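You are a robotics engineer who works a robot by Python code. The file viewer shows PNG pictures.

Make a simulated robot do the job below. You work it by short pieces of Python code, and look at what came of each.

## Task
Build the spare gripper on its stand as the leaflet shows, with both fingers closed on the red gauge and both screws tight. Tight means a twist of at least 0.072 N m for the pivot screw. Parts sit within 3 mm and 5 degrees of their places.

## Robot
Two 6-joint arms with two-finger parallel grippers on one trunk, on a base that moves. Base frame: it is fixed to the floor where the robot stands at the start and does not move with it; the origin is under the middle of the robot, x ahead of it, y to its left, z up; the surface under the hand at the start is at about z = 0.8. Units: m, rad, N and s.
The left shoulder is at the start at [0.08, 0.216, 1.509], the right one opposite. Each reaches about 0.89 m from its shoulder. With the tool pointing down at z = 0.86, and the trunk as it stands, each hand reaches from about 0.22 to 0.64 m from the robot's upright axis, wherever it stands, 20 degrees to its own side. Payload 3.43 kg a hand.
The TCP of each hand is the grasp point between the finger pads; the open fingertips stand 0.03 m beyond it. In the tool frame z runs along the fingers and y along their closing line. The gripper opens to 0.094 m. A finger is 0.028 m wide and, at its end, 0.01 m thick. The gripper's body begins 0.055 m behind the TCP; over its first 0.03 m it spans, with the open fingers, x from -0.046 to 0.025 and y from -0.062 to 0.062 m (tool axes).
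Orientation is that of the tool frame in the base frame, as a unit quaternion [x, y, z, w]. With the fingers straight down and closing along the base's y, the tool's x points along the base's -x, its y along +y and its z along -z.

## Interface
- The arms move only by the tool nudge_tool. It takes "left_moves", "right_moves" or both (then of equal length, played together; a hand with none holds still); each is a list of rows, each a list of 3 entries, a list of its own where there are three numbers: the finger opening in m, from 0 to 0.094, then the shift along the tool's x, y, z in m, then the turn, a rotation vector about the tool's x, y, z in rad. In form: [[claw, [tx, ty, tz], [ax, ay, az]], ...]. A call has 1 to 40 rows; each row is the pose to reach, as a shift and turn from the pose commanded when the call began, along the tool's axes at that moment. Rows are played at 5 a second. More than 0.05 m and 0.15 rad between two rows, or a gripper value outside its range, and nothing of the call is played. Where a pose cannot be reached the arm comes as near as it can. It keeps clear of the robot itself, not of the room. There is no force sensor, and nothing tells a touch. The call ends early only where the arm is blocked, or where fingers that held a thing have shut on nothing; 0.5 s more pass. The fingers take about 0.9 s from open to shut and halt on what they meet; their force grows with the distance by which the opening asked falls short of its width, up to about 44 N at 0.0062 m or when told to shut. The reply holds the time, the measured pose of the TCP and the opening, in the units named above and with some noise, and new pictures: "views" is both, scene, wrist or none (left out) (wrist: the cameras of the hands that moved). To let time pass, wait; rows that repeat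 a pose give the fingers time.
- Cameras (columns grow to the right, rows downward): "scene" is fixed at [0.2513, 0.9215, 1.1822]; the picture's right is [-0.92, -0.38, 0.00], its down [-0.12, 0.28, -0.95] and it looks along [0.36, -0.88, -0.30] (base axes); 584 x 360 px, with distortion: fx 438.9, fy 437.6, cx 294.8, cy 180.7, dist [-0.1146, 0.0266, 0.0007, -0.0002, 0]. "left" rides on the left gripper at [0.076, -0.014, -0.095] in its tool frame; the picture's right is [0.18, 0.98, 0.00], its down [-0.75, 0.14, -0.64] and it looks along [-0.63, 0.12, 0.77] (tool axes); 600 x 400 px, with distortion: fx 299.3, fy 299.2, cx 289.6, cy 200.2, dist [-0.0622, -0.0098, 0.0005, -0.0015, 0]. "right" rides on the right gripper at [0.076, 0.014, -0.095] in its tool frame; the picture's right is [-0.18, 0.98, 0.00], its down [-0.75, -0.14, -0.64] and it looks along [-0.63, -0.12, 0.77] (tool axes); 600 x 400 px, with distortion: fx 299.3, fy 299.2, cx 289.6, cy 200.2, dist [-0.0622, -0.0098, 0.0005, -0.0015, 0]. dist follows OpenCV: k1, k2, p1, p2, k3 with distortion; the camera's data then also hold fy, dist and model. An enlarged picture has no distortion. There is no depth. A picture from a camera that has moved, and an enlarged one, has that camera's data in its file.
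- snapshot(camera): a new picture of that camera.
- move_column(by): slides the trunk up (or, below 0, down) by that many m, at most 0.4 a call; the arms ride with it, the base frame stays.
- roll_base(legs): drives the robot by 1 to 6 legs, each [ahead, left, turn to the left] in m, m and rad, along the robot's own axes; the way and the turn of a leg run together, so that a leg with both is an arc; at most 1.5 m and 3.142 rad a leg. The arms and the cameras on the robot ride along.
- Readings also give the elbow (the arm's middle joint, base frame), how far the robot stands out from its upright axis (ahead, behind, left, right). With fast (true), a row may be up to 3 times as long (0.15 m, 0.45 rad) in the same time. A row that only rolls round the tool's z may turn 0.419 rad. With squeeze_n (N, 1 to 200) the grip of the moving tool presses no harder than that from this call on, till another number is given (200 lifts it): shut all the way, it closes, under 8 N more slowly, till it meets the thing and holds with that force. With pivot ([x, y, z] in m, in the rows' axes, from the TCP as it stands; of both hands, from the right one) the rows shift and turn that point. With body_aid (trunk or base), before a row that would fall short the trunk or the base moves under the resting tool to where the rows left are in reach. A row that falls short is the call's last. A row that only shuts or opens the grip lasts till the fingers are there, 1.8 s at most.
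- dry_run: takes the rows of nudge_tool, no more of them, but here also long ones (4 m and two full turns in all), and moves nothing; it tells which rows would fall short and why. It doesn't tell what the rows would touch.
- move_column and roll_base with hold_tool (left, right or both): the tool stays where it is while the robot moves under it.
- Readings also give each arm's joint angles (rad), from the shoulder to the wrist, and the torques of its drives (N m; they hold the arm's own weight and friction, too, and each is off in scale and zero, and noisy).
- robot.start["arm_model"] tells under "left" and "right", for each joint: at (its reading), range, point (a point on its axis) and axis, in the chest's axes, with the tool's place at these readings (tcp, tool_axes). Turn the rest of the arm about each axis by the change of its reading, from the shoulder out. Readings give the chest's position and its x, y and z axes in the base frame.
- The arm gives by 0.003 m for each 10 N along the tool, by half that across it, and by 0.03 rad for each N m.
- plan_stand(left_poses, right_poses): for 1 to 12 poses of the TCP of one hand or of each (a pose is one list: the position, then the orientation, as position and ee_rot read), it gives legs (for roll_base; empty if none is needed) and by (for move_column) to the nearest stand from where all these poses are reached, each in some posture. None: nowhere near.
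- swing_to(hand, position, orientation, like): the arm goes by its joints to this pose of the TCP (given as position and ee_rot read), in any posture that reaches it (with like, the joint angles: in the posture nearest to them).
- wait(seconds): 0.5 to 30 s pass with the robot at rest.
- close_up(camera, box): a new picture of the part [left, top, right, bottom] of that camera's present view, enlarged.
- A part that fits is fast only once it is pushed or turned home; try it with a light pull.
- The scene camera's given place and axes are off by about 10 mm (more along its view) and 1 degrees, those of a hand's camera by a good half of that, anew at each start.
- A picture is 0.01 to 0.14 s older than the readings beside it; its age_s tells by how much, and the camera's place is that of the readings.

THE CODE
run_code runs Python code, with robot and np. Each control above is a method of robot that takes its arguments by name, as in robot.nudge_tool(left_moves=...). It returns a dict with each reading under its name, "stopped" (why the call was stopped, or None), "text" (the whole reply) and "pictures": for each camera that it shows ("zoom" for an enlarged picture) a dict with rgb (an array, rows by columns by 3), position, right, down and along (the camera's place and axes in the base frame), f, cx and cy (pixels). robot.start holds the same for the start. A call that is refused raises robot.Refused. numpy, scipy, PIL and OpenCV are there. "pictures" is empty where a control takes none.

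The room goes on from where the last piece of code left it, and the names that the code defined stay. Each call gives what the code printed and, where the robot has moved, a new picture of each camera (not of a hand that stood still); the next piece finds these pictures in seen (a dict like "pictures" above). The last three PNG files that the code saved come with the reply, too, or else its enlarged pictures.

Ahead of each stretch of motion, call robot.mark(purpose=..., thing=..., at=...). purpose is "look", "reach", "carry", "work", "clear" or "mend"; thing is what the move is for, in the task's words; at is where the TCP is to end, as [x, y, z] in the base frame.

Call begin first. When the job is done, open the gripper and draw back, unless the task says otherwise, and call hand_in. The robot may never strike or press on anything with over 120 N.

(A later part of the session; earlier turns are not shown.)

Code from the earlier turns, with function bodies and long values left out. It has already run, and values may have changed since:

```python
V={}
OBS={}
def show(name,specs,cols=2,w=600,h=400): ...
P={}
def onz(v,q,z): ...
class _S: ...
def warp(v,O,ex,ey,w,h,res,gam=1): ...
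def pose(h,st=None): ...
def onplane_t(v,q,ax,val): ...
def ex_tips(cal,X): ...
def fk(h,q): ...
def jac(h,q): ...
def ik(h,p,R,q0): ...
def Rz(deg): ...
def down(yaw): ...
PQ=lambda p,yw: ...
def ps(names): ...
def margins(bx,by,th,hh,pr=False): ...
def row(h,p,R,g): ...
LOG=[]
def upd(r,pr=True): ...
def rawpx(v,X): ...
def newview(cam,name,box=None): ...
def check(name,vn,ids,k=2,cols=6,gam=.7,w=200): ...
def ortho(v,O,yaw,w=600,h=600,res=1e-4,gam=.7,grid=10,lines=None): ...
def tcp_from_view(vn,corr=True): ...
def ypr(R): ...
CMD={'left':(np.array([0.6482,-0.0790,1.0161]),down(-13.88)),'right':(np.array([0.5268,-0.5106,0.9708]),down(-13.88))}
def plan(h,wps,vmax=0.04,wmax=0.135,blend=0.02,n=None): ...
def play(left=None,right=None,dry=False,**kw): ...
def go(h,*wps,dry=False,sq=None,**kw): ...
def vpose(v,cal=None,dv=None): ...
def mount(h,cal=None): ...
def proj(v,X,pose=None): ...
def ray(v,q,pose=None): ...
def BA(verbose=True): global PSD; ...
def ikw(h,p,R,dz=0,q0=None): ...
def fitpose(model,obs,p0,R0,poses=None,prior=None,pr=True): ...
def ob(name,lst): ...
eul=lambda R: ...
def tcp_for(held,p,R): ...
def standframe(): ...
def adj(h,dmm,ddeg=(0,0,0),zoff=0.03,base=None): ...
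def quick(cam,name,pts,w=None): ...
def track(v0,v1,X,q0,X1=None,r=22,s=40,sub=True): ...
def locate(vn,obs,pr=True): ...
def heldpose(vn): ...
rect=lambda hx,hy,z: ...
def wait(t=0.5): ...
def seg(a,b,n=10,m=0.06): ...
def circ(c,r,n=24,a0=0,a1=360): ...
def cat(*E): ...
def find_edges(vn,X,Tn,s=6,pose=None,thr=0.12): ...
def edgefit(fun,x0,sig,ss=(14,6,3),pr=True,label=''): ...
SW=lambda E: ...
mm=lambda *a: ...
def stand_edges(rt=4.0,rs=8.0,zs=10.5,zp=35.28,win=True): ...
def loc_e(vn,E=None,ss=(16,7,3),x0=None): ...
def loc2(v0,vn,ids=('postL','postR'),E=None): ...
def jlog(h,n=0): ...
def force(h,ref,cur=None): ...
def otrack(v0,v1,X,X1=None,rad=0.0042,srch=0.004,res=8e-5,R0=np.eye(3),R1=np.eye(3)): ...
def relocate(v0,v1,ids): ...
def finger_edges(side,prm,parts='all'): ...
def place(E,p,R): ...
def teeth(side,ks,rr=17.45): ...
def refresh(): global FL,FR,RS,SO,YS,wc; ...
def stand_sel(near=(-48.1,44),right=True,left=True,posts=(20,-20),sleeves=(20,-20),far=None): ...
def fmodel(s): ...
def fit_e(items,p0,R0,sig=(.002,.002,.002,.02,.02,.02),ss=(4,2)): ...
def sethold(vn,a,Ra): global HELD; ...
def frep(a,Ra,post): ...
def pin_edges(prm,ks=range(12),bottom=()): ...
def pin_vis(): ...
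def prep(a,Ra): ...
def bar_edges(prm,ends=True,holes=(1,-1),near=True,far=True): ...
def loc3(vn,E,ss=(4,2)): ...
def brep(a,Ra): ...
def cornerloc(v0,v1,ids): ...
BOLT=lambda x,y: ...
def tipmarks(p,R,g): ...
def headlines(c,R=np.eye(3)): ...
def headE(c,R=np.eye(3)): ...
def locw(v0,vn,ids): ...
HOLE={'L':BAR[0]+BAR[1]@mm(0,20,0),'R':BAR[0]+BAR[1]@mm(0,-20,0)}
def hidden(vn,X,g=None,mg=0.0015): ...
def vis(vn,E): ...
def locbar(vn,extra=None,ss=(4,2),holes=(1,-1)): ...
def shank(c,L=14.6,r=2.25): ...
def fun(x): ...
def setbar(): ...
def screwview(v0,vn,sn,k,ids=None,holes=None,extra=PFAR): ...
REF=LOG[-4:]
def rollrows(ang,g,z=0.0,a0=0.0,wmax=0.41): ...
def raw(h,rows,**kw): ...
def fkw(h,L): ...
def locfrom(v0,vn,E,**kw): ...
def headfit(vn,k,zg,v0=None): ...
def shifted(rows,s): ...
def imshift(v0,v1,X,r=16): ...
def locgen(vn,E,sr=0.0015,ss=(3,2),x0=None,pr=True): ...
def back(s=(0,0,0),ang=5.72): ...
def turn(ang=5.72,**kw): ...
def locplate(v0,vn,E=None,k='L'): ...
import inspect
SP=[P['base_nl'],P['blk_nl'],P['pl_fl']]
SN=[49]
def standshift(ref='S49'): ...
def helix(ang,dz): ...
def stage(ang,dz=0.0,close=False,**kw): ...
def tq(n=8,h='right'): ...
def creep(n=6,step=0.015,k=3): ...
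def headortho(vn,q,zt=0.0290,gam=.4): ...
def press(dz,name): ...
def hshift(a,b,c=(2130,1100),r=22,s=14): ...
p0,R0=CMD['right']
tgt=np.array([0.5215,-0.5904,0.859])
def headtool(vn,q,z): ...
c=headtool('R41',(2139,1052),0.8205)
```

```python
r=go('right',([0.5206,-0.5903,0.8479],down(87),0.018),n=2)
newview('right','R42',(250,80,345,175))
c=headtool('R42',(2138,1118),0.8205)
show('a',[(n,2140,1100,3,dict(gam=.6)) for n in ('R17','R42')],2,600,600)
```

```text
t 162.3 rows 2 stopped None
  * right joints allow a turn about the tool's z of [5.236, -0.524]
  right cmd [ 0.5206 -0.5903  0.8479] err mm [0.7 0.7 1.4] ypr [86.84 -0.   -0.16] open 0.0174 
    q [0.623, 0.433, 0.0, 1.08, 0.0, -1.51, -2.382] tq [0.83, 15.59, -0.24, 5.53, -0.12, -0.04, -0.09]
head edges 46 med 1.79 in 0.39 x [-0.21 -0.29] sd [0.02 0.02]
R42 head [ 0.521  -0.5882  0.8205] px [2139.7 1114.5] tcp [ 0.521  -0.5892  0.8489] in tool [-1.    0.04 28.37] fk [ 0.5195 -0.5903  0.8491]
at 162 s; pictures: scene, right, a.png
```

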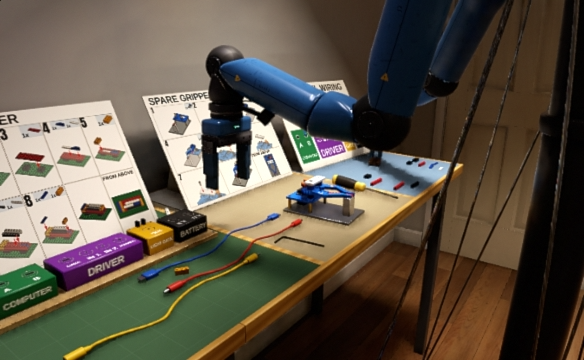

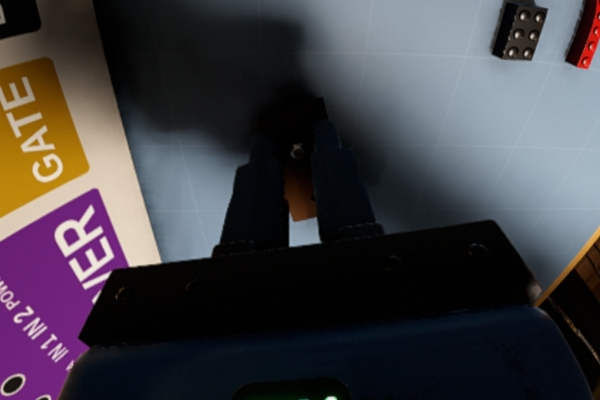

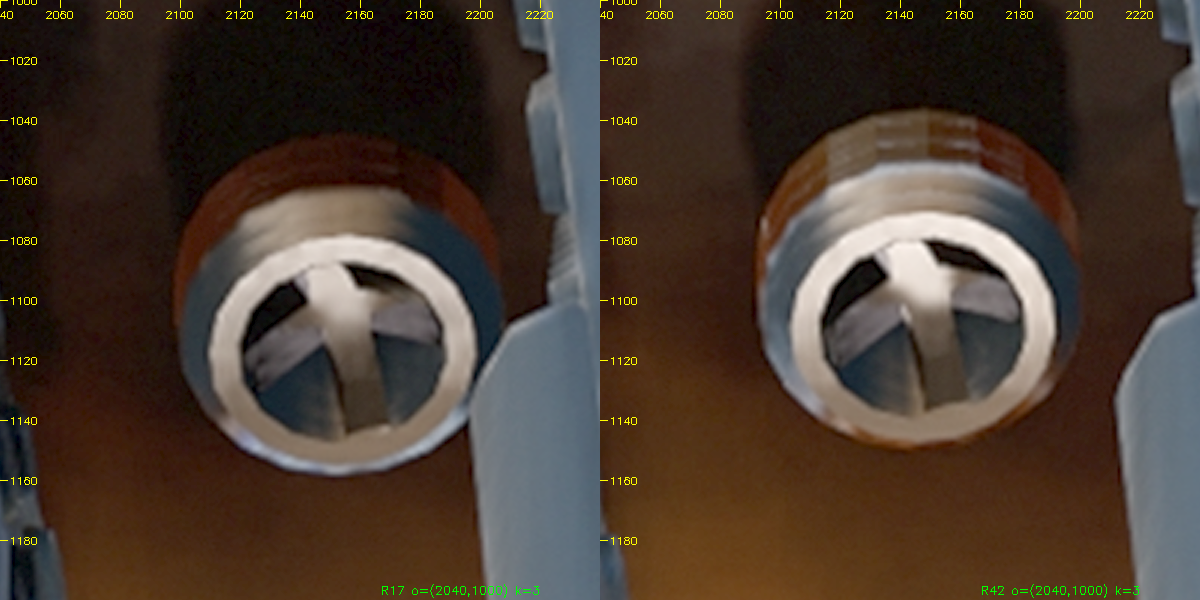

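```python
s=[0,0.0008,0.0008]
r=raw('right',[[0.018,s,[0,0,0]],[0.0,s,[0,0,0]]])
newview('right','R43',(250,80,345,175)); c=headtool('R43',(2137,1116),0.8205)
if 0.007<r['right_opening']<0.009:
    robot.mark(purpose='carry',thing='second screw',at=[0.5615,-0.0735,0.909])
    r=go('right',(CMD['right'][0]+[0,0,0.022],None,0.0),n=3)
newview('right','R44',(250,80,345,175))
p,R=tcp_from_view('R44'); a=p+R@[0,0,0.027]; quick('scene','S64',[a]); q=proj('S64',a)
show('a',[(n,2140,1080,3,dict(gam=.5)) for n in ('R43','R44','R19')]+[('S64',q[0],q[1],5,dict(gam=.6))],2,600,600)
```

```text
t 163.7 stopped None err [-0.4  1.1  0.7] ypr [86.84 -0.   -0.16] cmd yaw 87.00 open 0.0078 
    q [0.625, 0.433, 0.0, 1.075, 0.0, -1.504, -2.384] tq [0.26, 16.77, -0.26, 5.83, -0.1, -0.01, -0.07]
head edges 34 med 1.16 in 0.53 x [-0.09 -0.22] sd [0.02 0.02]
R43 head [ 0.5195 -0.5906  0.8205] px [2137.5 1113.5] tcp [ 0.5194 -0.5909  0.8479] in tool [-0.29 -0.05 27.4 ] fk [ 0.5187 -0.5909  0.8476]
t 164.6 rows 3 stopped None
  * right joints allow a turn about the tool's z of [5.236, -0.524]
  right cmd [ 0.5198 -0.5903  0.8691] err mm [-0.3  0.6 -0.5] ypr [86.84 -0.   -0.16] open 0.0078 
    q [0.625, 0.422, 0.0, 1.161, 0.0, -1.578, -2.384] tq [0.86, 16.64, -0.23, 5.48, -0.09, 0.02, -0.11]
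at 165 s; pictures: scene, right, a.png
```

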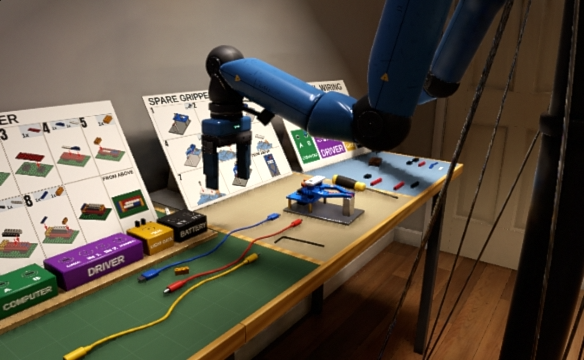

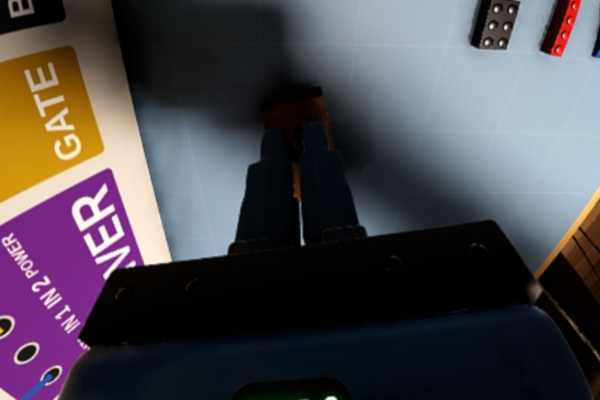

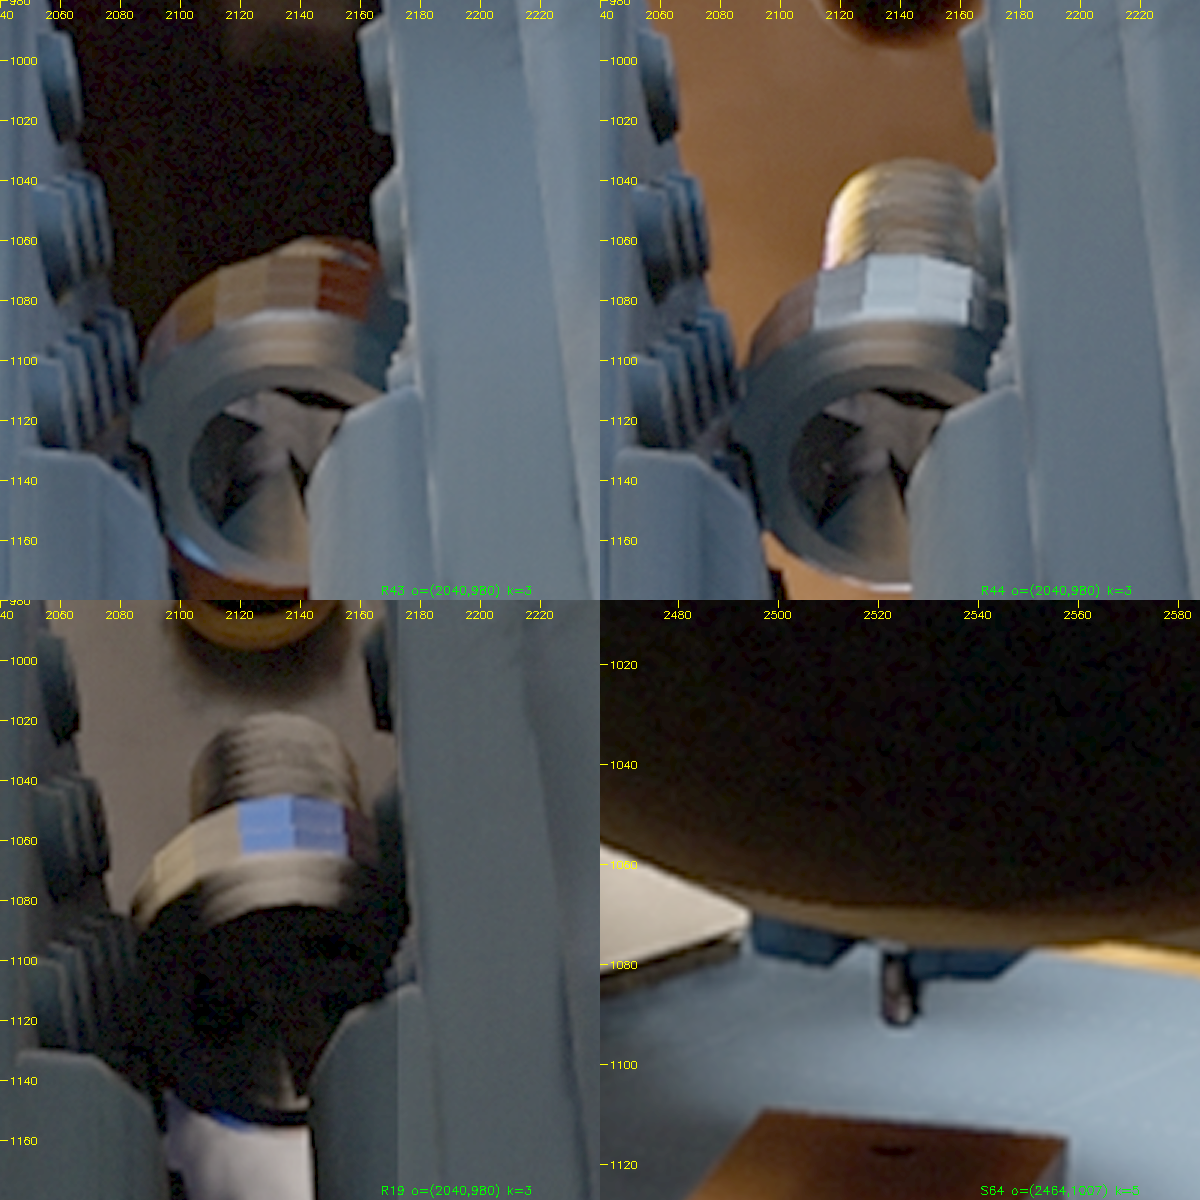

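```python
def tproj(vn,X):
    p,R=tcp_from_view(vn); return proj(vn,p+np.asarray(X)@R.T)
def tback(vn,q,z):
    p,R=tcp_from_view(vn); C,d=ray(vn,np.array(q,float)); C=R.T@(C-p); d=R.T@d; return C+d*(z-C[2])/d[2]
for n,qh,qt in (('R19',(2134,1118),(2131.5,1018+24.5)),('R44',(2136.5,1139.5),(2143,1033+24.5))):
    print(n,(tback(n,qh,0.0266)*1e3).round(2),(tback(n,qt,0.0399)*1e3).round(2))
Y2=183.0; TIP2=mm(-1.6,0.85,39.9)
hR=np.array([0.5673,-0.0340,0])+(HOLE['R']-HOLE['L'])*[1,1,0]   # in commanded coordinates
tgt=hR-(down(Y2)@TIP2)*[1,1,0]+[0,0,0.9235]; print(tgt)
p0,R0=CMD['right']
r=go('right',([p0[0],p0[1]+0.02,0.91],down(92),0.0),([0.54,-0.33,0.935],down(135),0.0),([tgt[0],tgt[1],0.938],down(Y2),0.0),(tgt,down(Y2),0.0))
newview('right','R45',(150,0,370,180)); quick('scene','S65',[HOLE['R']+mm(-10,0,10)])
show('a',[('R45',1950,650,0.55,dict(gam=.5,marks=[proj('R45',P[k]) for k in ('hR','hL','_pl_fr','_pl_fl')])),('S65',2176,1222,7,dict(gam=.6))],2,800,700)
```

```text
R19 [-0.19 -0.35 26.6 ] [-0.46 -0.28 39.9 ]
R44 [-2.26 -0.49 26.6 ] [-2.12  0.46 39.9 ]
[ 0.5625 -0.0726  0.9235]
t 168.7 rows 17 stopped None
  * right joints allow a turn about the tool's z of [5.76, -0.175]
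  right cmd [ 0.5625 -0.0726  0.9235] err mm [-0.7  0.3 -2. ] ypr [-176.91   -0.      0.11] open 0.0078 
    q [-0.595, 0.108, 0.0, 1.763, 0.002, -1.873, -2.843] tq [0.27, 11.38, -0.22, 5.56, -0.16, -0.04, -0.08]
at 169 s; pictures: scene, right, a.png
```

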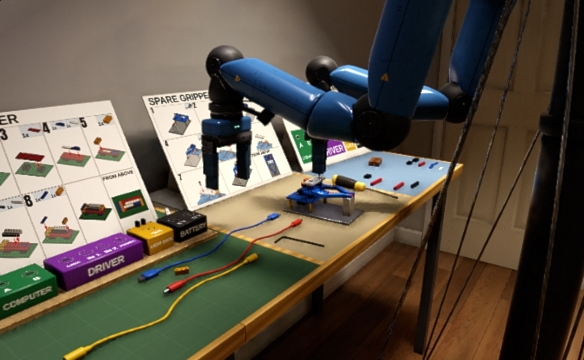

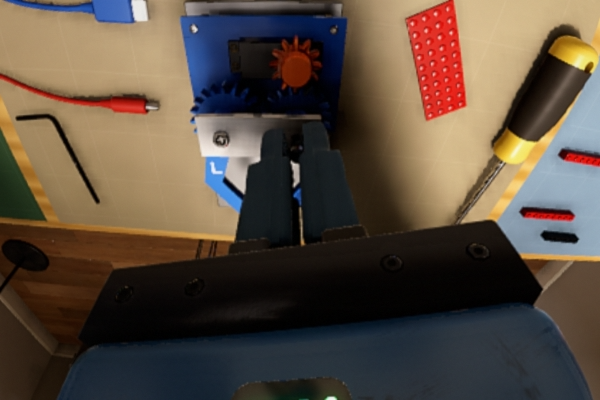

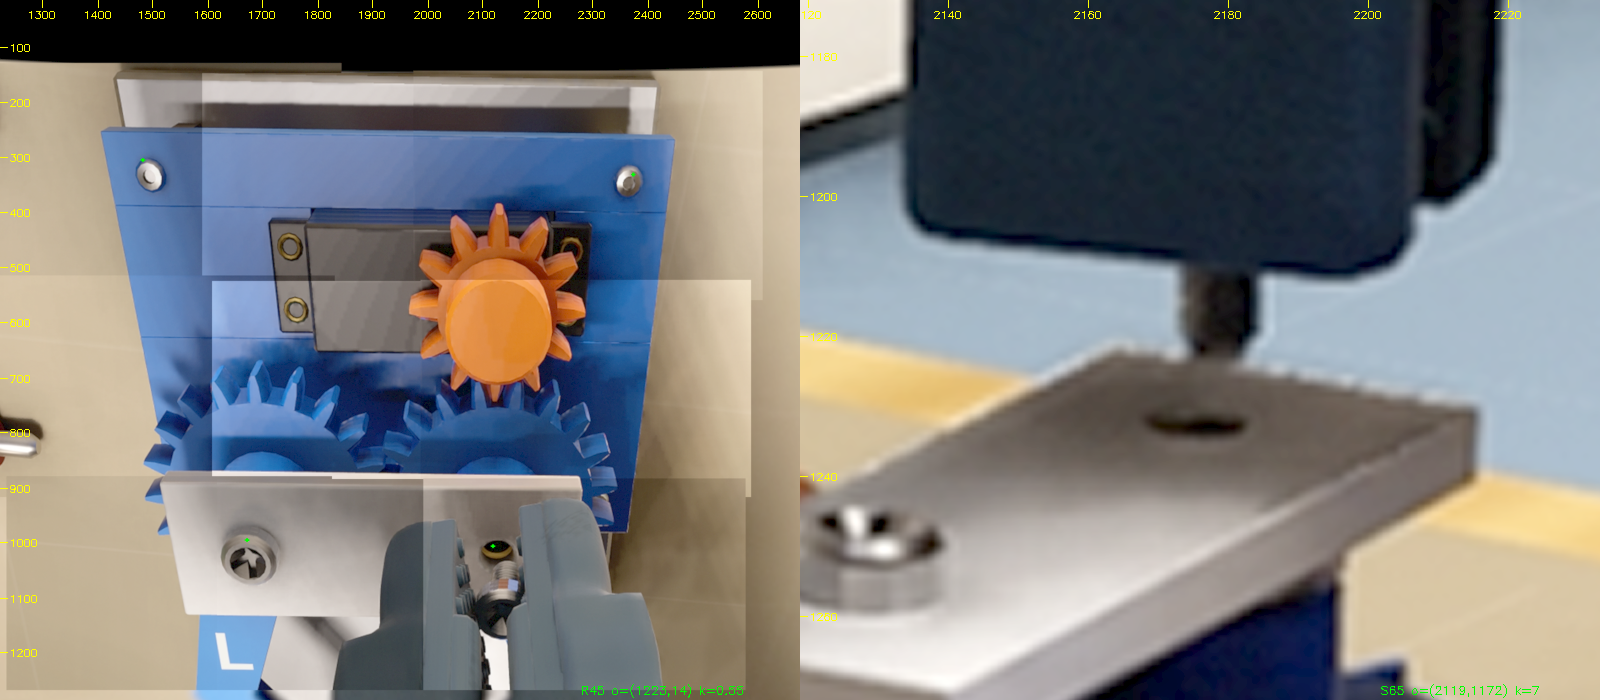

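```python
show('a',[('R45',2135,1050,5,dict(gam=.5,step=10)),('S65',2177,1222,14,dict(gam=.6,step=10))],2,800,800)
print(fkw('right',LOG[-1]))
for v,X in (('R45',HOLE['R']),('S65',HOLE['R'])):
    print(v,[(proj(v,X+e*1e-3)-proj(v,X)).round(2) for e in np.eye(3)])
```

```text
[ 0.5603 -0.0736  0.9201]
R45 [array([ -1.33, -10.07]), array([-11.05,   1.34]), array([0.22, 5.25])]
S65 [array([-2.37, -0.29]), array([-0.78,  0.64]), array([ 0.08, -2.39])]
at 169 s; pictures: a.png
```

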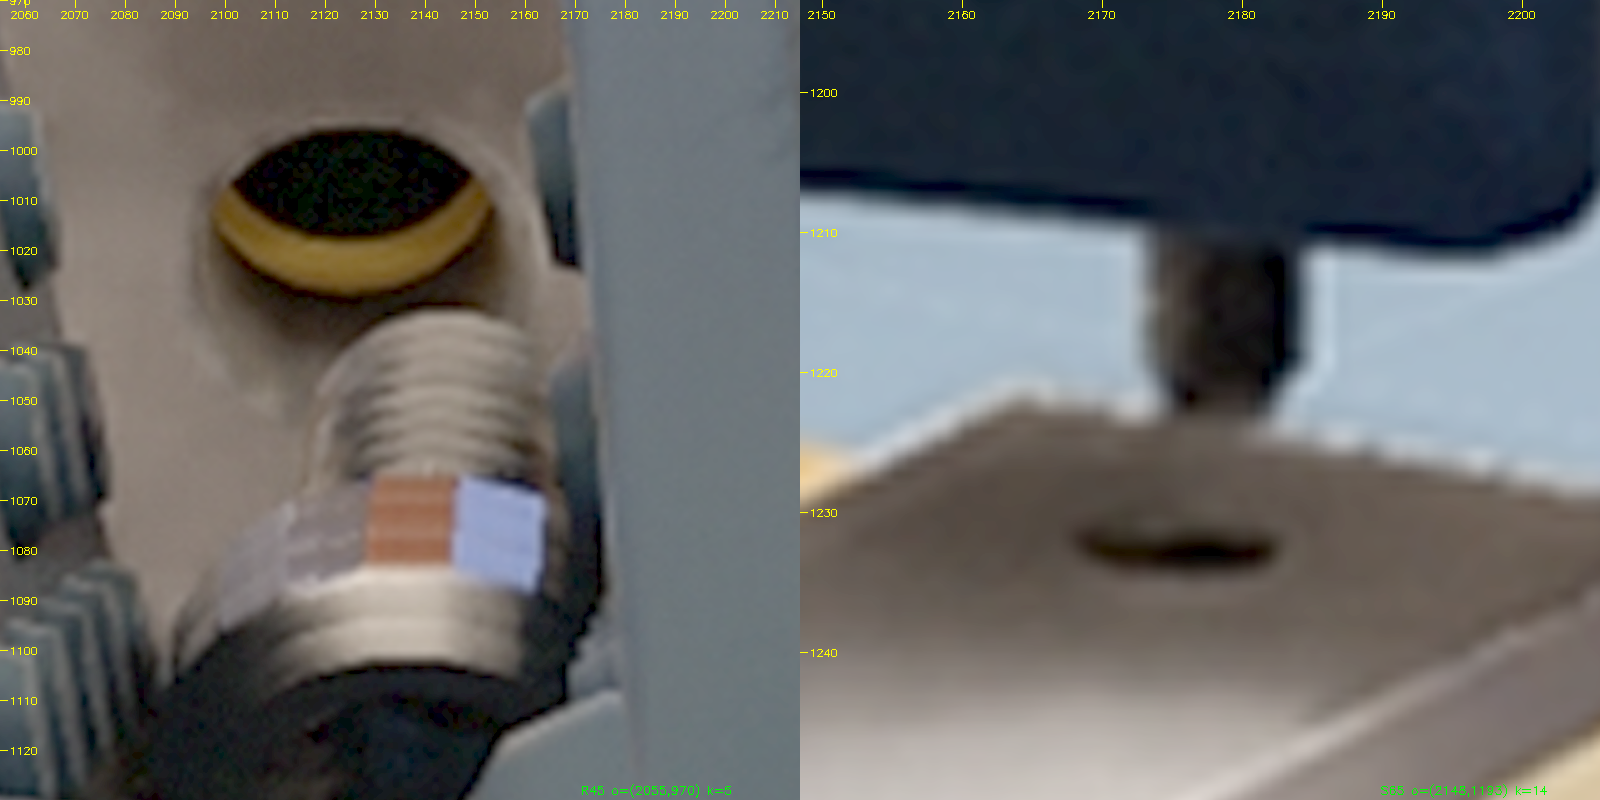

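```python
def hv(rn,sn):
    v=newview('right',rn); v.tile(297,145,None); quick('scene',sn,[HOLE['R']+mm(-10,0,10)])
    show('a',[(rn,2135,1060,5,dict(gam=.5,step=10)),(sn,2177,1226,14,dict(gam=.6,step=10))],2,800,800); print('fk',fkw('right',LOG[-1]),'F',force('right',REF))
r=go('right',(CMD['right'][0]+mm(0,1.0,-3.5),None,0.0),n=1)
hv('R46','S66')
```

```text
t 169.1 rows 1 stopped None
  * right joints allow a turn about the tool's z of [5.76, -0.175]
  right cmd [ 0.5625 -0.0716  0.92  ] err mm [ 0.6  0.7 -0.7] ypr [-176.79   -0.      0.11] open 0.0078 
    q [-0.597, 0.112, 0.0, 1.754, 0.002, -1.866, -2.841] tq [0.36, 10.42, -0.42, 5.83, -0.13, 0.13, -0.13]
fk [ 0.562  -0.0721  0.9188] F [-0.1 -0.1  1.8]
at 169 s; pictures: scene, a.png
```

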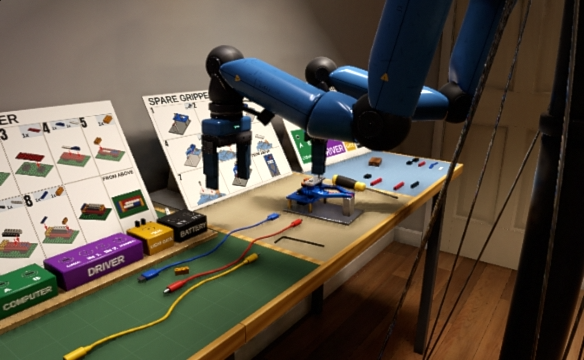

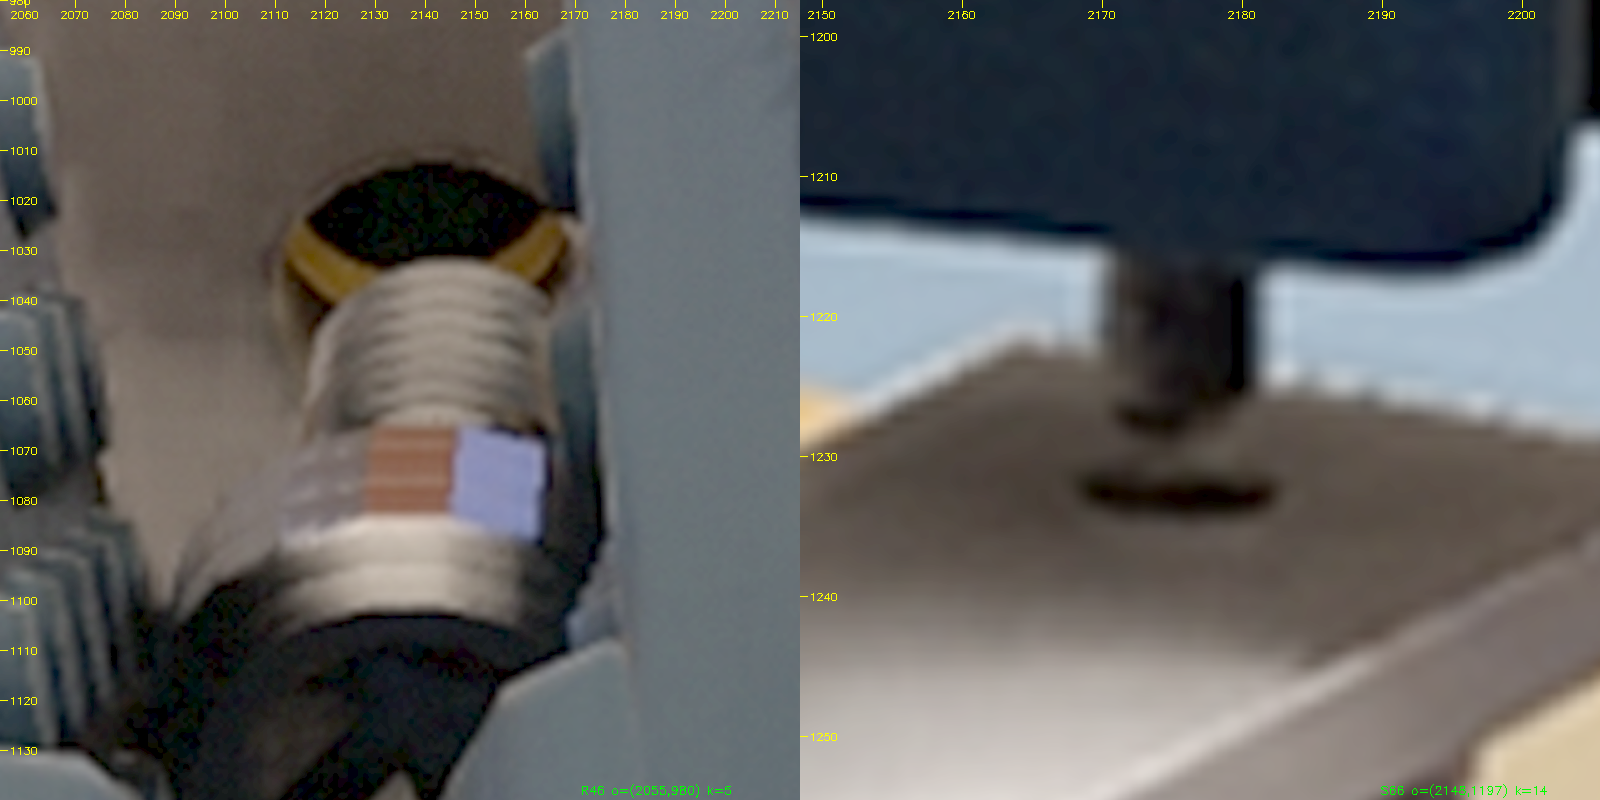

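```python
p0=CMD['right'][0]
r=go('right',([p0[0]-0.0003,p0[1]-0.0002,0.9105],None,0.0),n=3)
hv('R47','S67')
```

```text
t 169.9 rows 3 stopped None
  * right joints allow a turn about the tool's z of [5.76, -0.175]
  right cmd [ 0.5622 -0.0718  0.9105] err mm [ 1.  -0.6  0.8] ypr [-176.91    0.11    0.12] open 0.0079 
    q [-0.599, 0.106, 0.0, 1.733, 0.0, -1.84, -2.84] tq [-0.79, 8.8, -0.16, 4.71, 0.24, -0.09, -0.12]
fk [ 0.561  -0.0721  0.9098] F [ 1.8 -1.3  4.7]
at 170 s; pictures: scene, right, a.png
```

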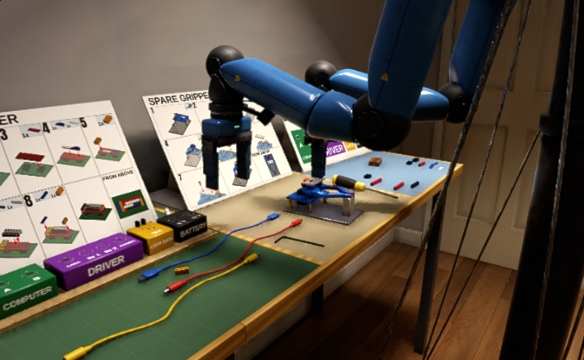

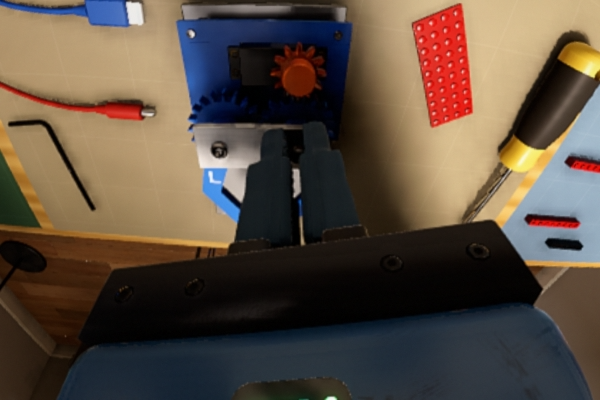

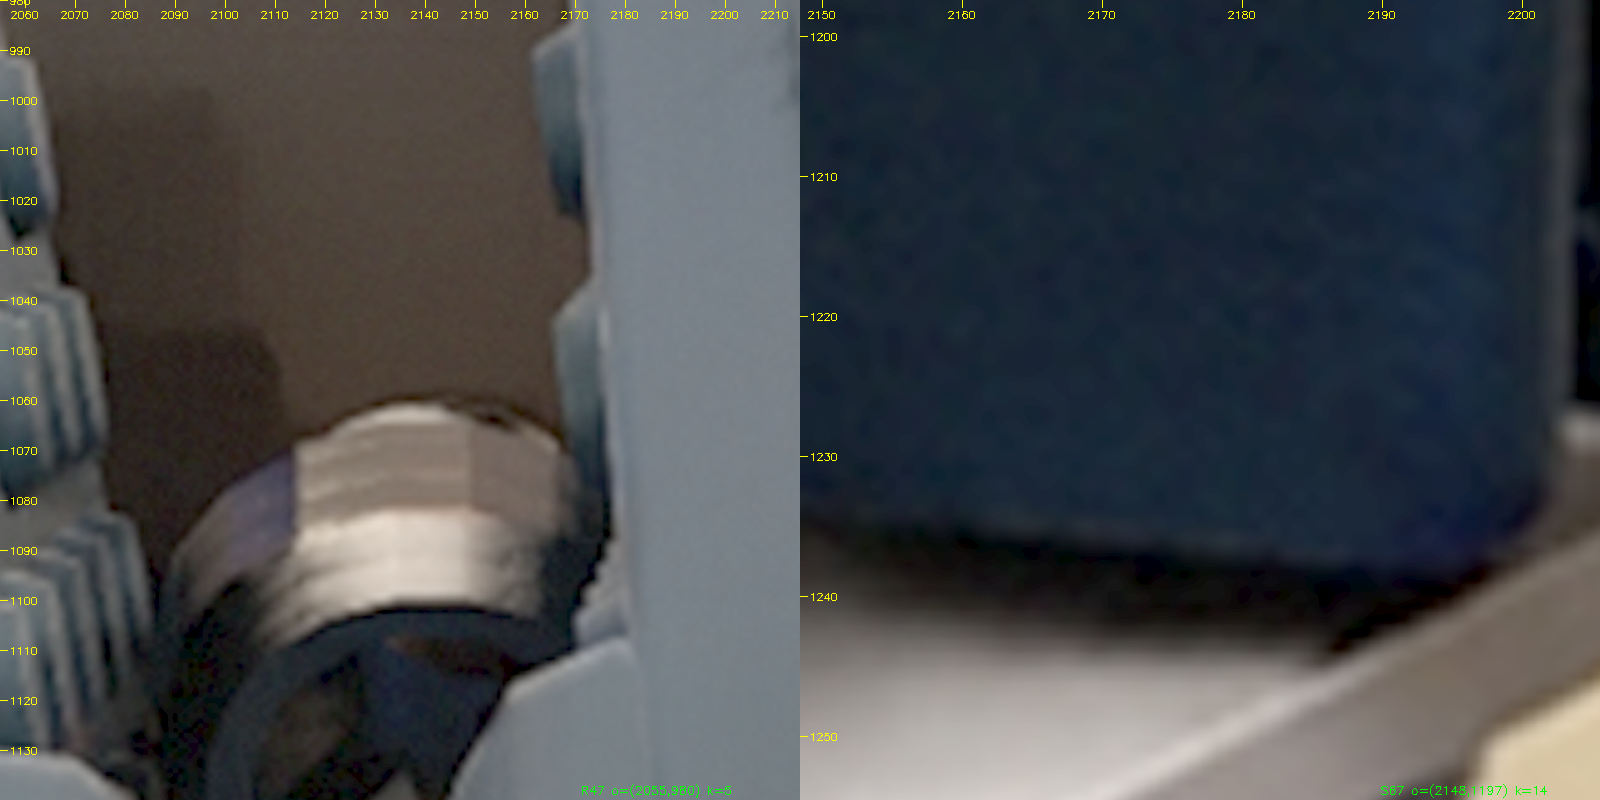

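```python
robot.mark(purpose='work',thing='second screw',at=[0.5603,-0.0720,0.9095])
r=raw('right',[[0.016,[0,0,0],[0,0,0]],[0.016,[-0.0018,0.0004,-0.0012],[0,0,0]]])
newview('right','R48',(150,0,370,180)); quick('scene','S68',[HOLE['R']+mm(-10,0,10)])
print(fkw('right',LOG[-1]))
b=locplate('R34','R48',k='R')
hc=lambda k:[circ(HOLE[k],.003,25,0,359.9)[0]]
show('a',[('R48',2135,1100,5,dict(gam=.5,step=10,lines=[proj('R48',L) for L in hc('R')+headlines(HOLE['R']+mm(0,0,8))])),('R48',1660,1110,5,dict(gam=.5,step=10,lines=[proj('R48',L) for L in headlines(HOLE['L']+mm(0,0,4.1))]))],2,800,800)
```

```text
t 171.0 stopped None err [0.7 1.8 0.6] ypr [-176.91    0.11    0.12] cmd yaw -177.00 open 0.016 
    q [-0.6, 0.103, 0.0, 1.74, 0.0, -1.841, -2.838] tq [0.24, 10.42, -0.35, 5.64, -0.07, 0.04, -0.09]
[ 0.5603 -0.0719  0.9109]
R48 dv [ 1.7  0.1 -0.6 -0.  -0.  -4.5] tip-hole [-0.36  0.64  3.78]
at 171 s; pictures: scene, right, a.png
```

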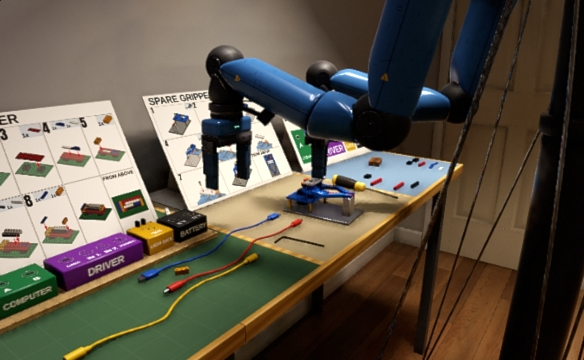

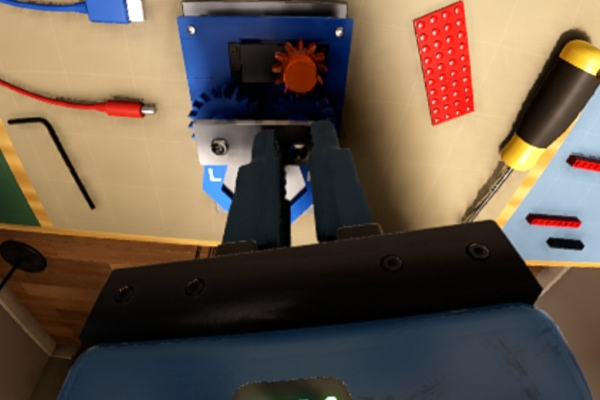

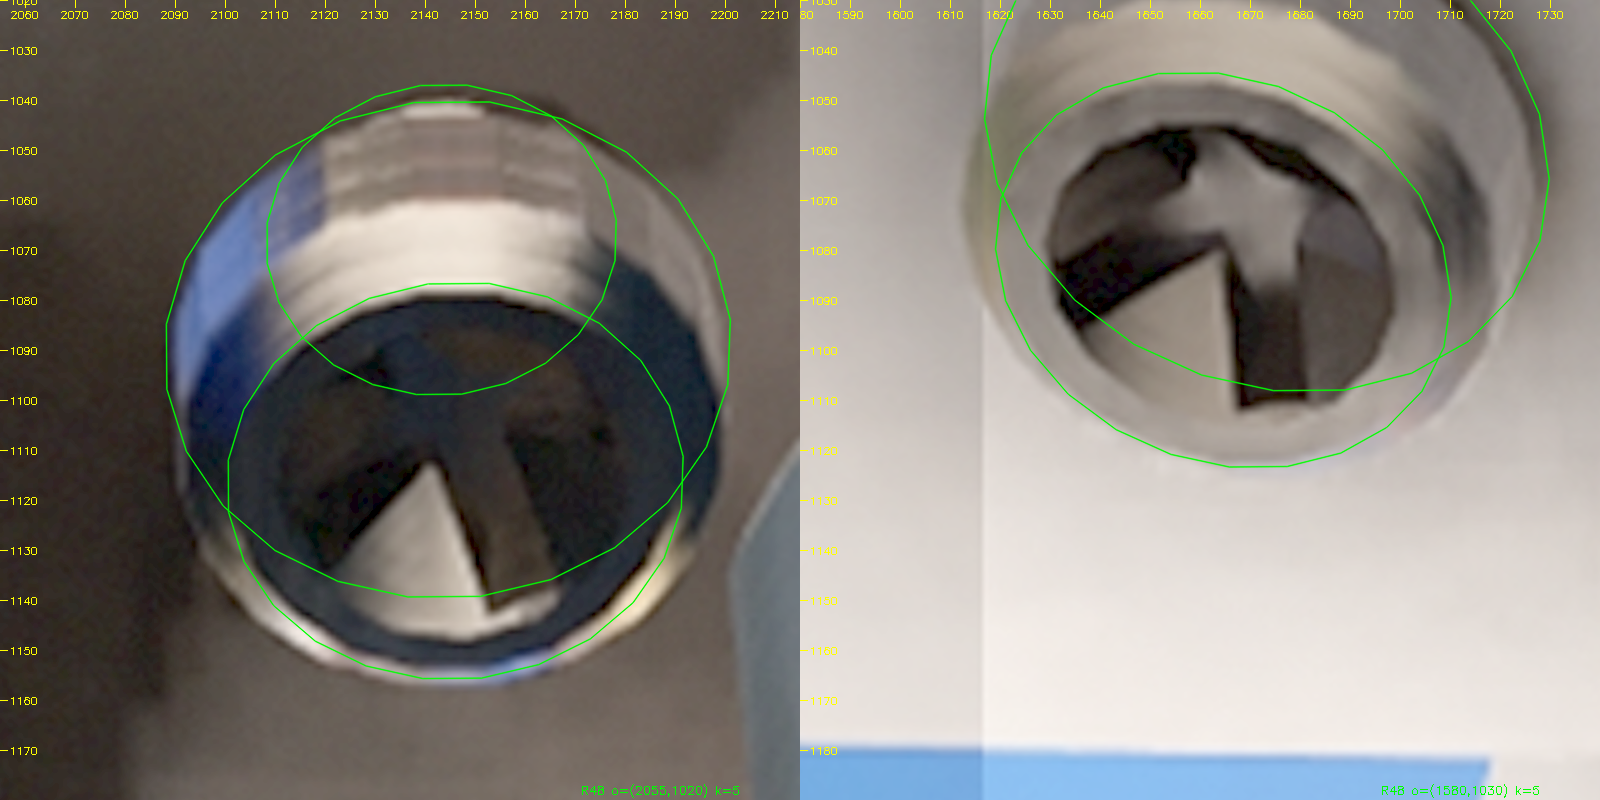

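```python
zs=np.arange(0.86,0.89,0.0002); zk=zs[np.argmin([abs(proj('S63',[0.5935,-0.078,z])[1]-1243) for z in zs])]; print('knob top',zk)
assert zk<0.8762
s=[0.0003,0.0006,-0.001]; s2=[0.0003,0.0006,0.0012]
r=raw('right',[[0.016,s,[0,0,0]],[0.0,s,[0,0,0]],[0.0,s2,[0,0,0.06]]]+shifted(rollrows(5.64,0.0,a0=0.06),s2))
print('F',force('right',REF),fkw('right',LOG[-1]))
v=newview('right','R49'); v.tile(297,150,None); SN[0]=68; standshift()
show('a',[('R48',2135,1100,4,dict(gam=.5)),('R49',2135,1100,4,dict(gam=.5))],2,600,600)
```

```text
knob top 0.8669999999999992
t 175.8 stopped None err [ 0.5 -0.1  0.7] ypr [-143.75    0.15    0.29] cmd yaw -143.59 open 0.0079 
    q [-0.6, 0.099, 0.0, 1.744, -0.005, -1.838, 2.868] tq [-0.38, 9.14, -0.1, 5.36, 0.32, -0.43, -0.05]
F [ 3.3 -0.7  1.7] [ 0.5599 -0.0731  0.9106]
    S69 [((np.float64(-0.8), np.float64(0.2)), 0.99), ((np.float64(-0.59), np.float64(0.31)), 0.98), ((np.float64(-0.3), np.float64(0.28)), 0.94)]
at 176 s; pictures: scene, right, a.png
```

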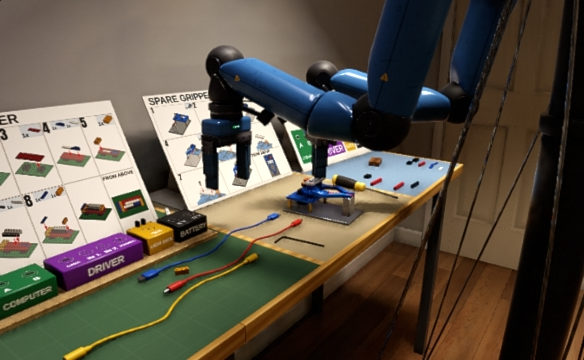

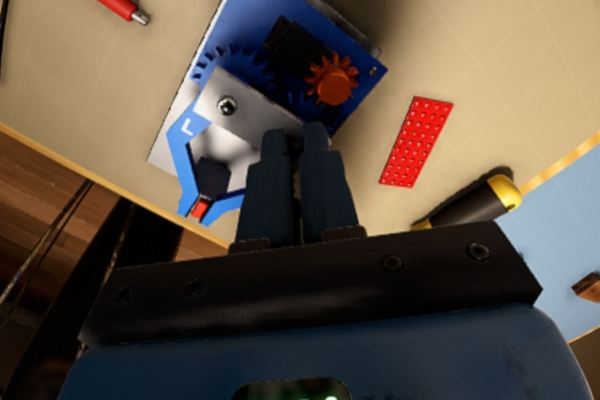

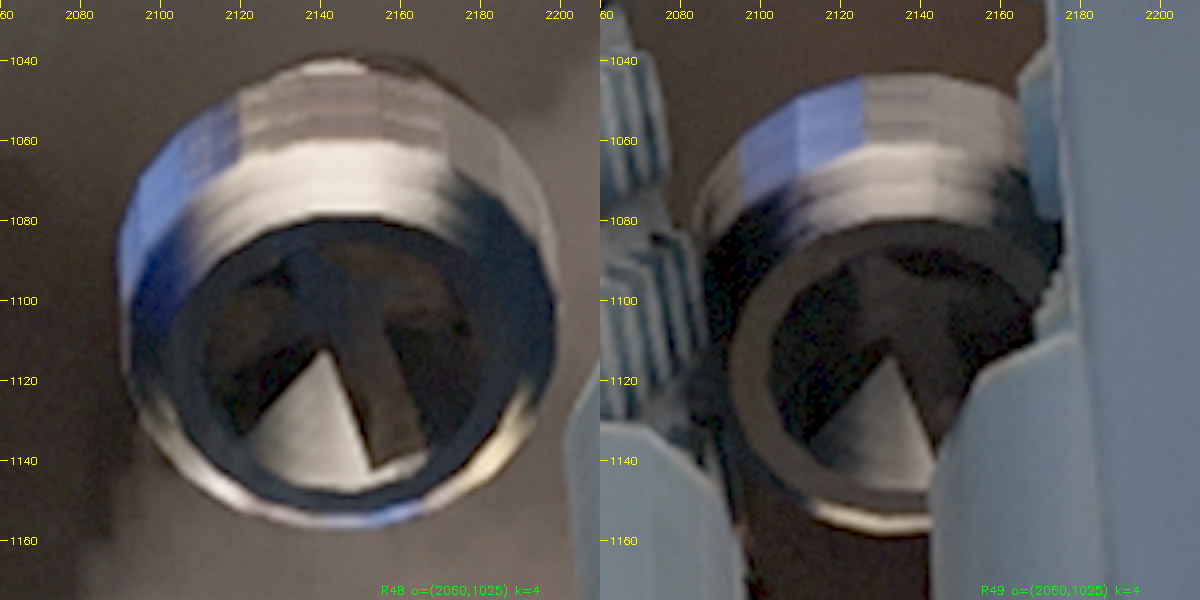

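```python
r=back((0,0,-0.7),5.70); print(fkw('right',LOG[-1]))
newview('right','R50',(150,0,370,180)); b=locplate('R48','R50',k='R'); c=headfit('R50','R',7.3); headfit('R48','R',8.0)
show('a',[('R50',2135,1100,4,dict(gam=.5,lines=[proj('R50',L) for L in headlines(c)]))],1,600,600)
```

```text
t 180.1 stopped None err [ 0.6  0.2 -0.2] ypr [-176.79   -0.12    0.23] cmd yaw -177.00 open 0.016 
    q [-0.6, 0.103, 0.0, 1.737, -0.003, -1.841, -2.84] tq [0.96, 11.22, -0.52, 5.69, -0.14, 0.1, -0.07]
[ 0.5601 -0.0727  0.9099]
R50 dv [ 0.8 -0.2  0.1 -0.   0.  -7.3] tip-hole [-0.02  0.35  3.66]
head edges 45 med 0.39 in 0.89 x [-0.07 -0.06] sd [0.01 0.02]
head top above bar 7.24 in tool [-0.06  0.29 26.42]
head edges 45 med 0.40 in 0.93 x [-0.03 -0.06] sd [0.01 0.02]
head top above bar 7.94 in tool [ 0.22  0.67 25.85]
at 180 s; pictures: scene, right, a.png
```

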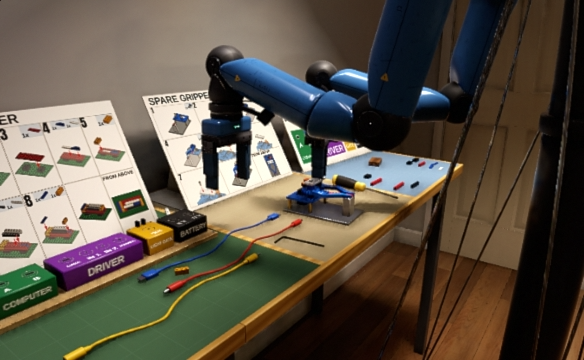

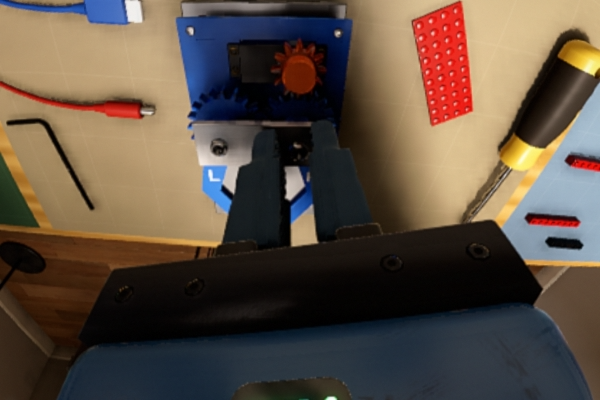

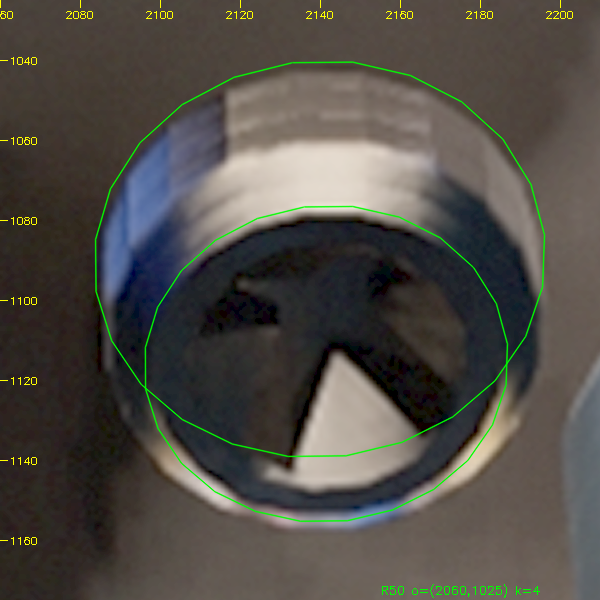

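```python
def turn2(s=(0,0,0),ang=5.70,**kw):
    s=[float(x) for x in mm(*s)]
    pre=[[0.0,[0,0,0],[0,0,0]]]
    rows=pre+([[0.0,s,[0,0,0.07]]]+shifted(rollrows(ang-0.07,0.0,a0=0.07),s) if any(s) else rollrows(ang,0.0))
    r=raw('right',rows,**kw); print('F',force('right',REF),fkw('right',LOG[-1])); return r
RN=[50]; hz=7.24; last='R50'
for i in range(4):
    r=turn2((0,0.35,0) if i==0 else (0,0,0))
    s,m=standshift()
    if s>8 or r['stopped']: break
    r=back((0,0,0),5.70); RN[0]+=1; n='R%d'%RN[0]
    newview('right',n,(150,0,370,180)); b=locplate(last,n,k='R'); c=headfit(n,'R',hz-0.72); last=n
    h1=(c[2]-HOLE['R'][2])*1e3; adv=hz-h1; hz=h1
    if adv<0.35 or b[2]<2.9 or np.hypot(*b[:2])>1.2: break
show('a',[(last,2135,1100,4,dict(gam=.5,lines=[proj(last,L) for L in headlines(c)]))],1,600,600)
```

```text
t 184.5 stopped None err [ 1.   0.1 -0.2] ypr [-144.      0.03   -0.47] cmd yaw -143.59 open 0.0082 
    q [-0.593, 0.105, 0.0, 1.737, 0.007, -1.843, 2.864] tq [1.84, 12.38, -0.54, 6.44, -0.74, -0.14, -0.08]
F [-0.7  3.3 -3.1] [ 0.5609 -0.0731  0.9107]
    S70 [((np.float64(-0.84), np.float64(0.17)), 0.99), ((np.float64(-0.58), np.float64(0.3)), 0.98), ((np.float64(-0.21), np.float64(0.22)), 0.92)]
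t 188.5 stopped None err [ 0.2 -0.1 -0.1] ypr [-177.02   -0.23    0.11] cmd yaw -177.00 open 0.016 
    q [-0.599, 0.103, 0.0, 1.737, -0.003, -1.845, -2.838] tq [0.26, 11.1, -0.27, 5.42, -0.11, 0.06, -0.13]
R51 dv [  1.2  -0.9  -1.1  -0.    0.  -13.2] tip-hole [-0.56 -0.85  3.68]
head edges 47 med 0.46 in 0.91 x [0.02 0.01] sd [0.01 0.02]
head top above bar 6.53 in tool [ 0.71 -0.69 27.15]
t 192.5 stopped None err [0.5 0.1 0.4] ypr [-143.89   -0.25    0.04] cmd yaw -143.59 open 0.0077 
    q [-0.599, 0.103, 0.0, 1.738, -0.003, -1.845, 2.866] tq [0.23, 11.22, -0.24, 5.43, -0.15, 0.15, -0.03]
F [-0.3 -0.2  1.3] [ 0.5596 -0.0732  0.9102]
    S71 [((np.float64(-0.9), np.float64(0.17)), 1.0), ((np.float64(-0.63), np.float64(0.31)), 0.99), ((np.float64(-0.18), np.float64(0.15)), 0.94)]
t 196.7 stopped None err [ 1.1 -1.5  1.3] ypr [-176.91   -0.11   -0.  ] cmd yaw -177.00 open 0.0158 
    q [-0.593, 0.105, 0.0, 1.74, 0.002, -1.848, -2.843] tq [-0.18, 10.6, -0.09, 5.71, -0.1, 0.08, -0.03]
R52 dv [ 1.4 -1.3 -0.6 -0.   0.  -3.2] tip-hole [ 0.63 -1.38  5.07]
head edges 48 med 0.40 in 0.96 x [-0.09  0.1 ] sd [0.01 0.02]
head top above bar 5.91 in tool [-0.34 -1.58 29.17]
at 197 s; pictures: scene, a.png
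```

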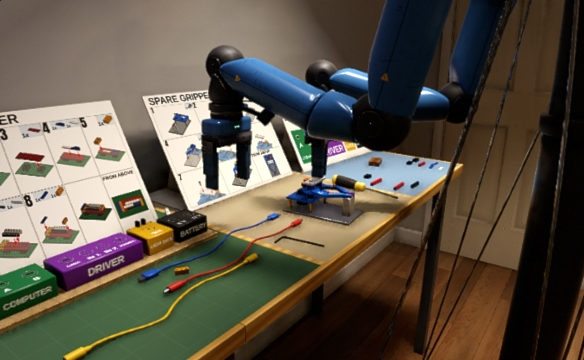

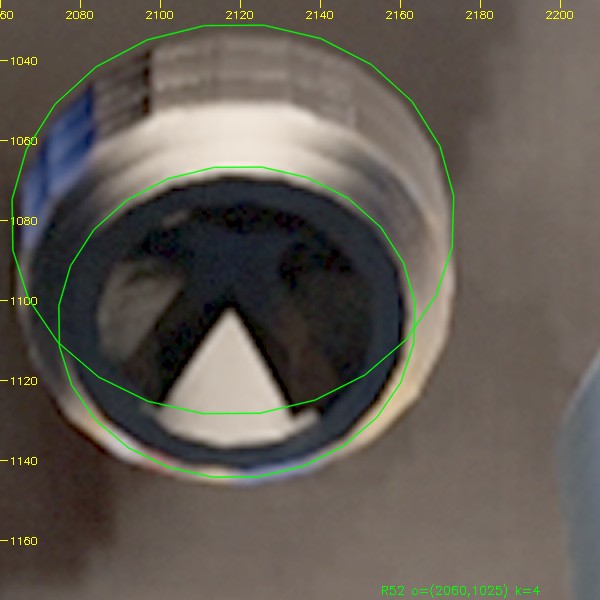

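```python
def turn3(s=(0,0,0),ang=5.70,**kw):
    s=[float(x) for x in mm(*s)]
    rows=([[0.016,s,[0,0,0]]] if any(s) else [])+[[0.0,s,[0,0,0]]]+shifted(rollrows(ang,0.0),s)
    r=raw('right',rows,**kw); print('F',force('right',REF),fkw('right',LOG[-1])); return r
for i in range(2):
    r=turn3((0,-0.65,0.5) if i==0 else (0,0,0))
    s,m=standshift()
    if s>8 or r['stopped']: break
    r=back((0,0,0),5.70); RN[0]+=1; n='R%d'%RN[0]
    newview('right',n,(150,0,370,180)); b=locplate(last,n,k='R'); c=headfit(n,'R',hz-0.72); last=n
    h1=(c[2]-HOLE['R'][2])*1e3; adv=hz-h1; hz=h1
    if adv<0.35 or b[2]<2.9 or np.hypot(*b[:2])>1.3: break
show('a',[(last,2135,1100,4,dict(gam=.5,lines=[proj(last,L) for L in headlines(c)]))],1,600,600)
```

```text
t 200.9 stopped None err [ 0.6 -0.3  0.9] ypr [-143.89   -0.07    0.22] cmd yaw -143.59 open 0.0075 
    q [-0.6, 0.101, 0.0, 1.74, -0.003, -1.841, 2.866] tq [-1.17, 11.45, -0.43, 6.05, 0.41, 0.08, -0.08]
F [ 1.4 -2.5 -0.2] [ 0.5595 -0.0728  0.9101]
    S72 [((np.float64(-0.85), np.float64(0.17)), 0.99), ((np.float64(-0.58), np.float64(0.29)), 0.98), ((np.float64(-0.22), np.float64(0.19)), 0.93)]
t 205.0 stopped None err [1.1 0.  1. ] ypr [-177.02   -0.23   -0.12] cmd yaw -177.00 open 0.0155 
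    q [-0.597, 0.105, 0.0, 1.737, 0.002, -1.843, -2.841] tq [0.89, 11.44, -0.39, 5.81, -0.09, 0.02, -0.03]
R53 dv [ 0.4 -0.4 -0.4 -0.   0.  -4.6] tip-hole [0.48 0.08 3.54]
head edges 45 med 0.49 in 0.87 x [-0.02 -0.03] sd [0.01 0.02]
head top above bar 5.16 in tool [-0.49 -0.05 28.38]
t 209.0 stopped None err [1.3 0.5 0.3] ypr [-143.53   -0.11   -0.04] cmd yaw -143.59 open 0.0074 
    q [-0.597, 0.103, 0.0, 1.737, 0.0, -1.841, 2.861] tq [0.5, 10.75, 0.02, 6.6, -0.01, -0.18, -0.08]
F [ 1.5  0.3 -1.2] [ 0.5603 -0.0732  0.9099]
    S73 [((np.float64(-0.97), np.float64(0.13)), 1.0), ((np.float64(-0.59), np.float64(0.27)), 0.99), ((np.float64(-0.21), np.float64(0.11)), 0.94)]
t 213.3 stopped None err [0.9 0.1 1.1] ypr [-176.68   -0.      0.11] cmd yaw -177.00 open 0.0164 
    q [-0.599, 0.105, 0.0, 1.735, -0.002, -1.843, -2.841] tq [0.68, 10.6, -0.22, 6.3, -0.07, -0.02, -0.06]
R54 dv [ 1.  -0.1 -0.1 -0.   0.  -3.4] tip-hole [0.06 0.16 2.87]
head edges 47 med 0.43 in 0.94 x [ 0.   -0.06] sd [0.01 0.02]
head top above bar 4.38 in tool [-0.09  0.14 28.5 ]
at 213 s; pictures: scene, a.png
```

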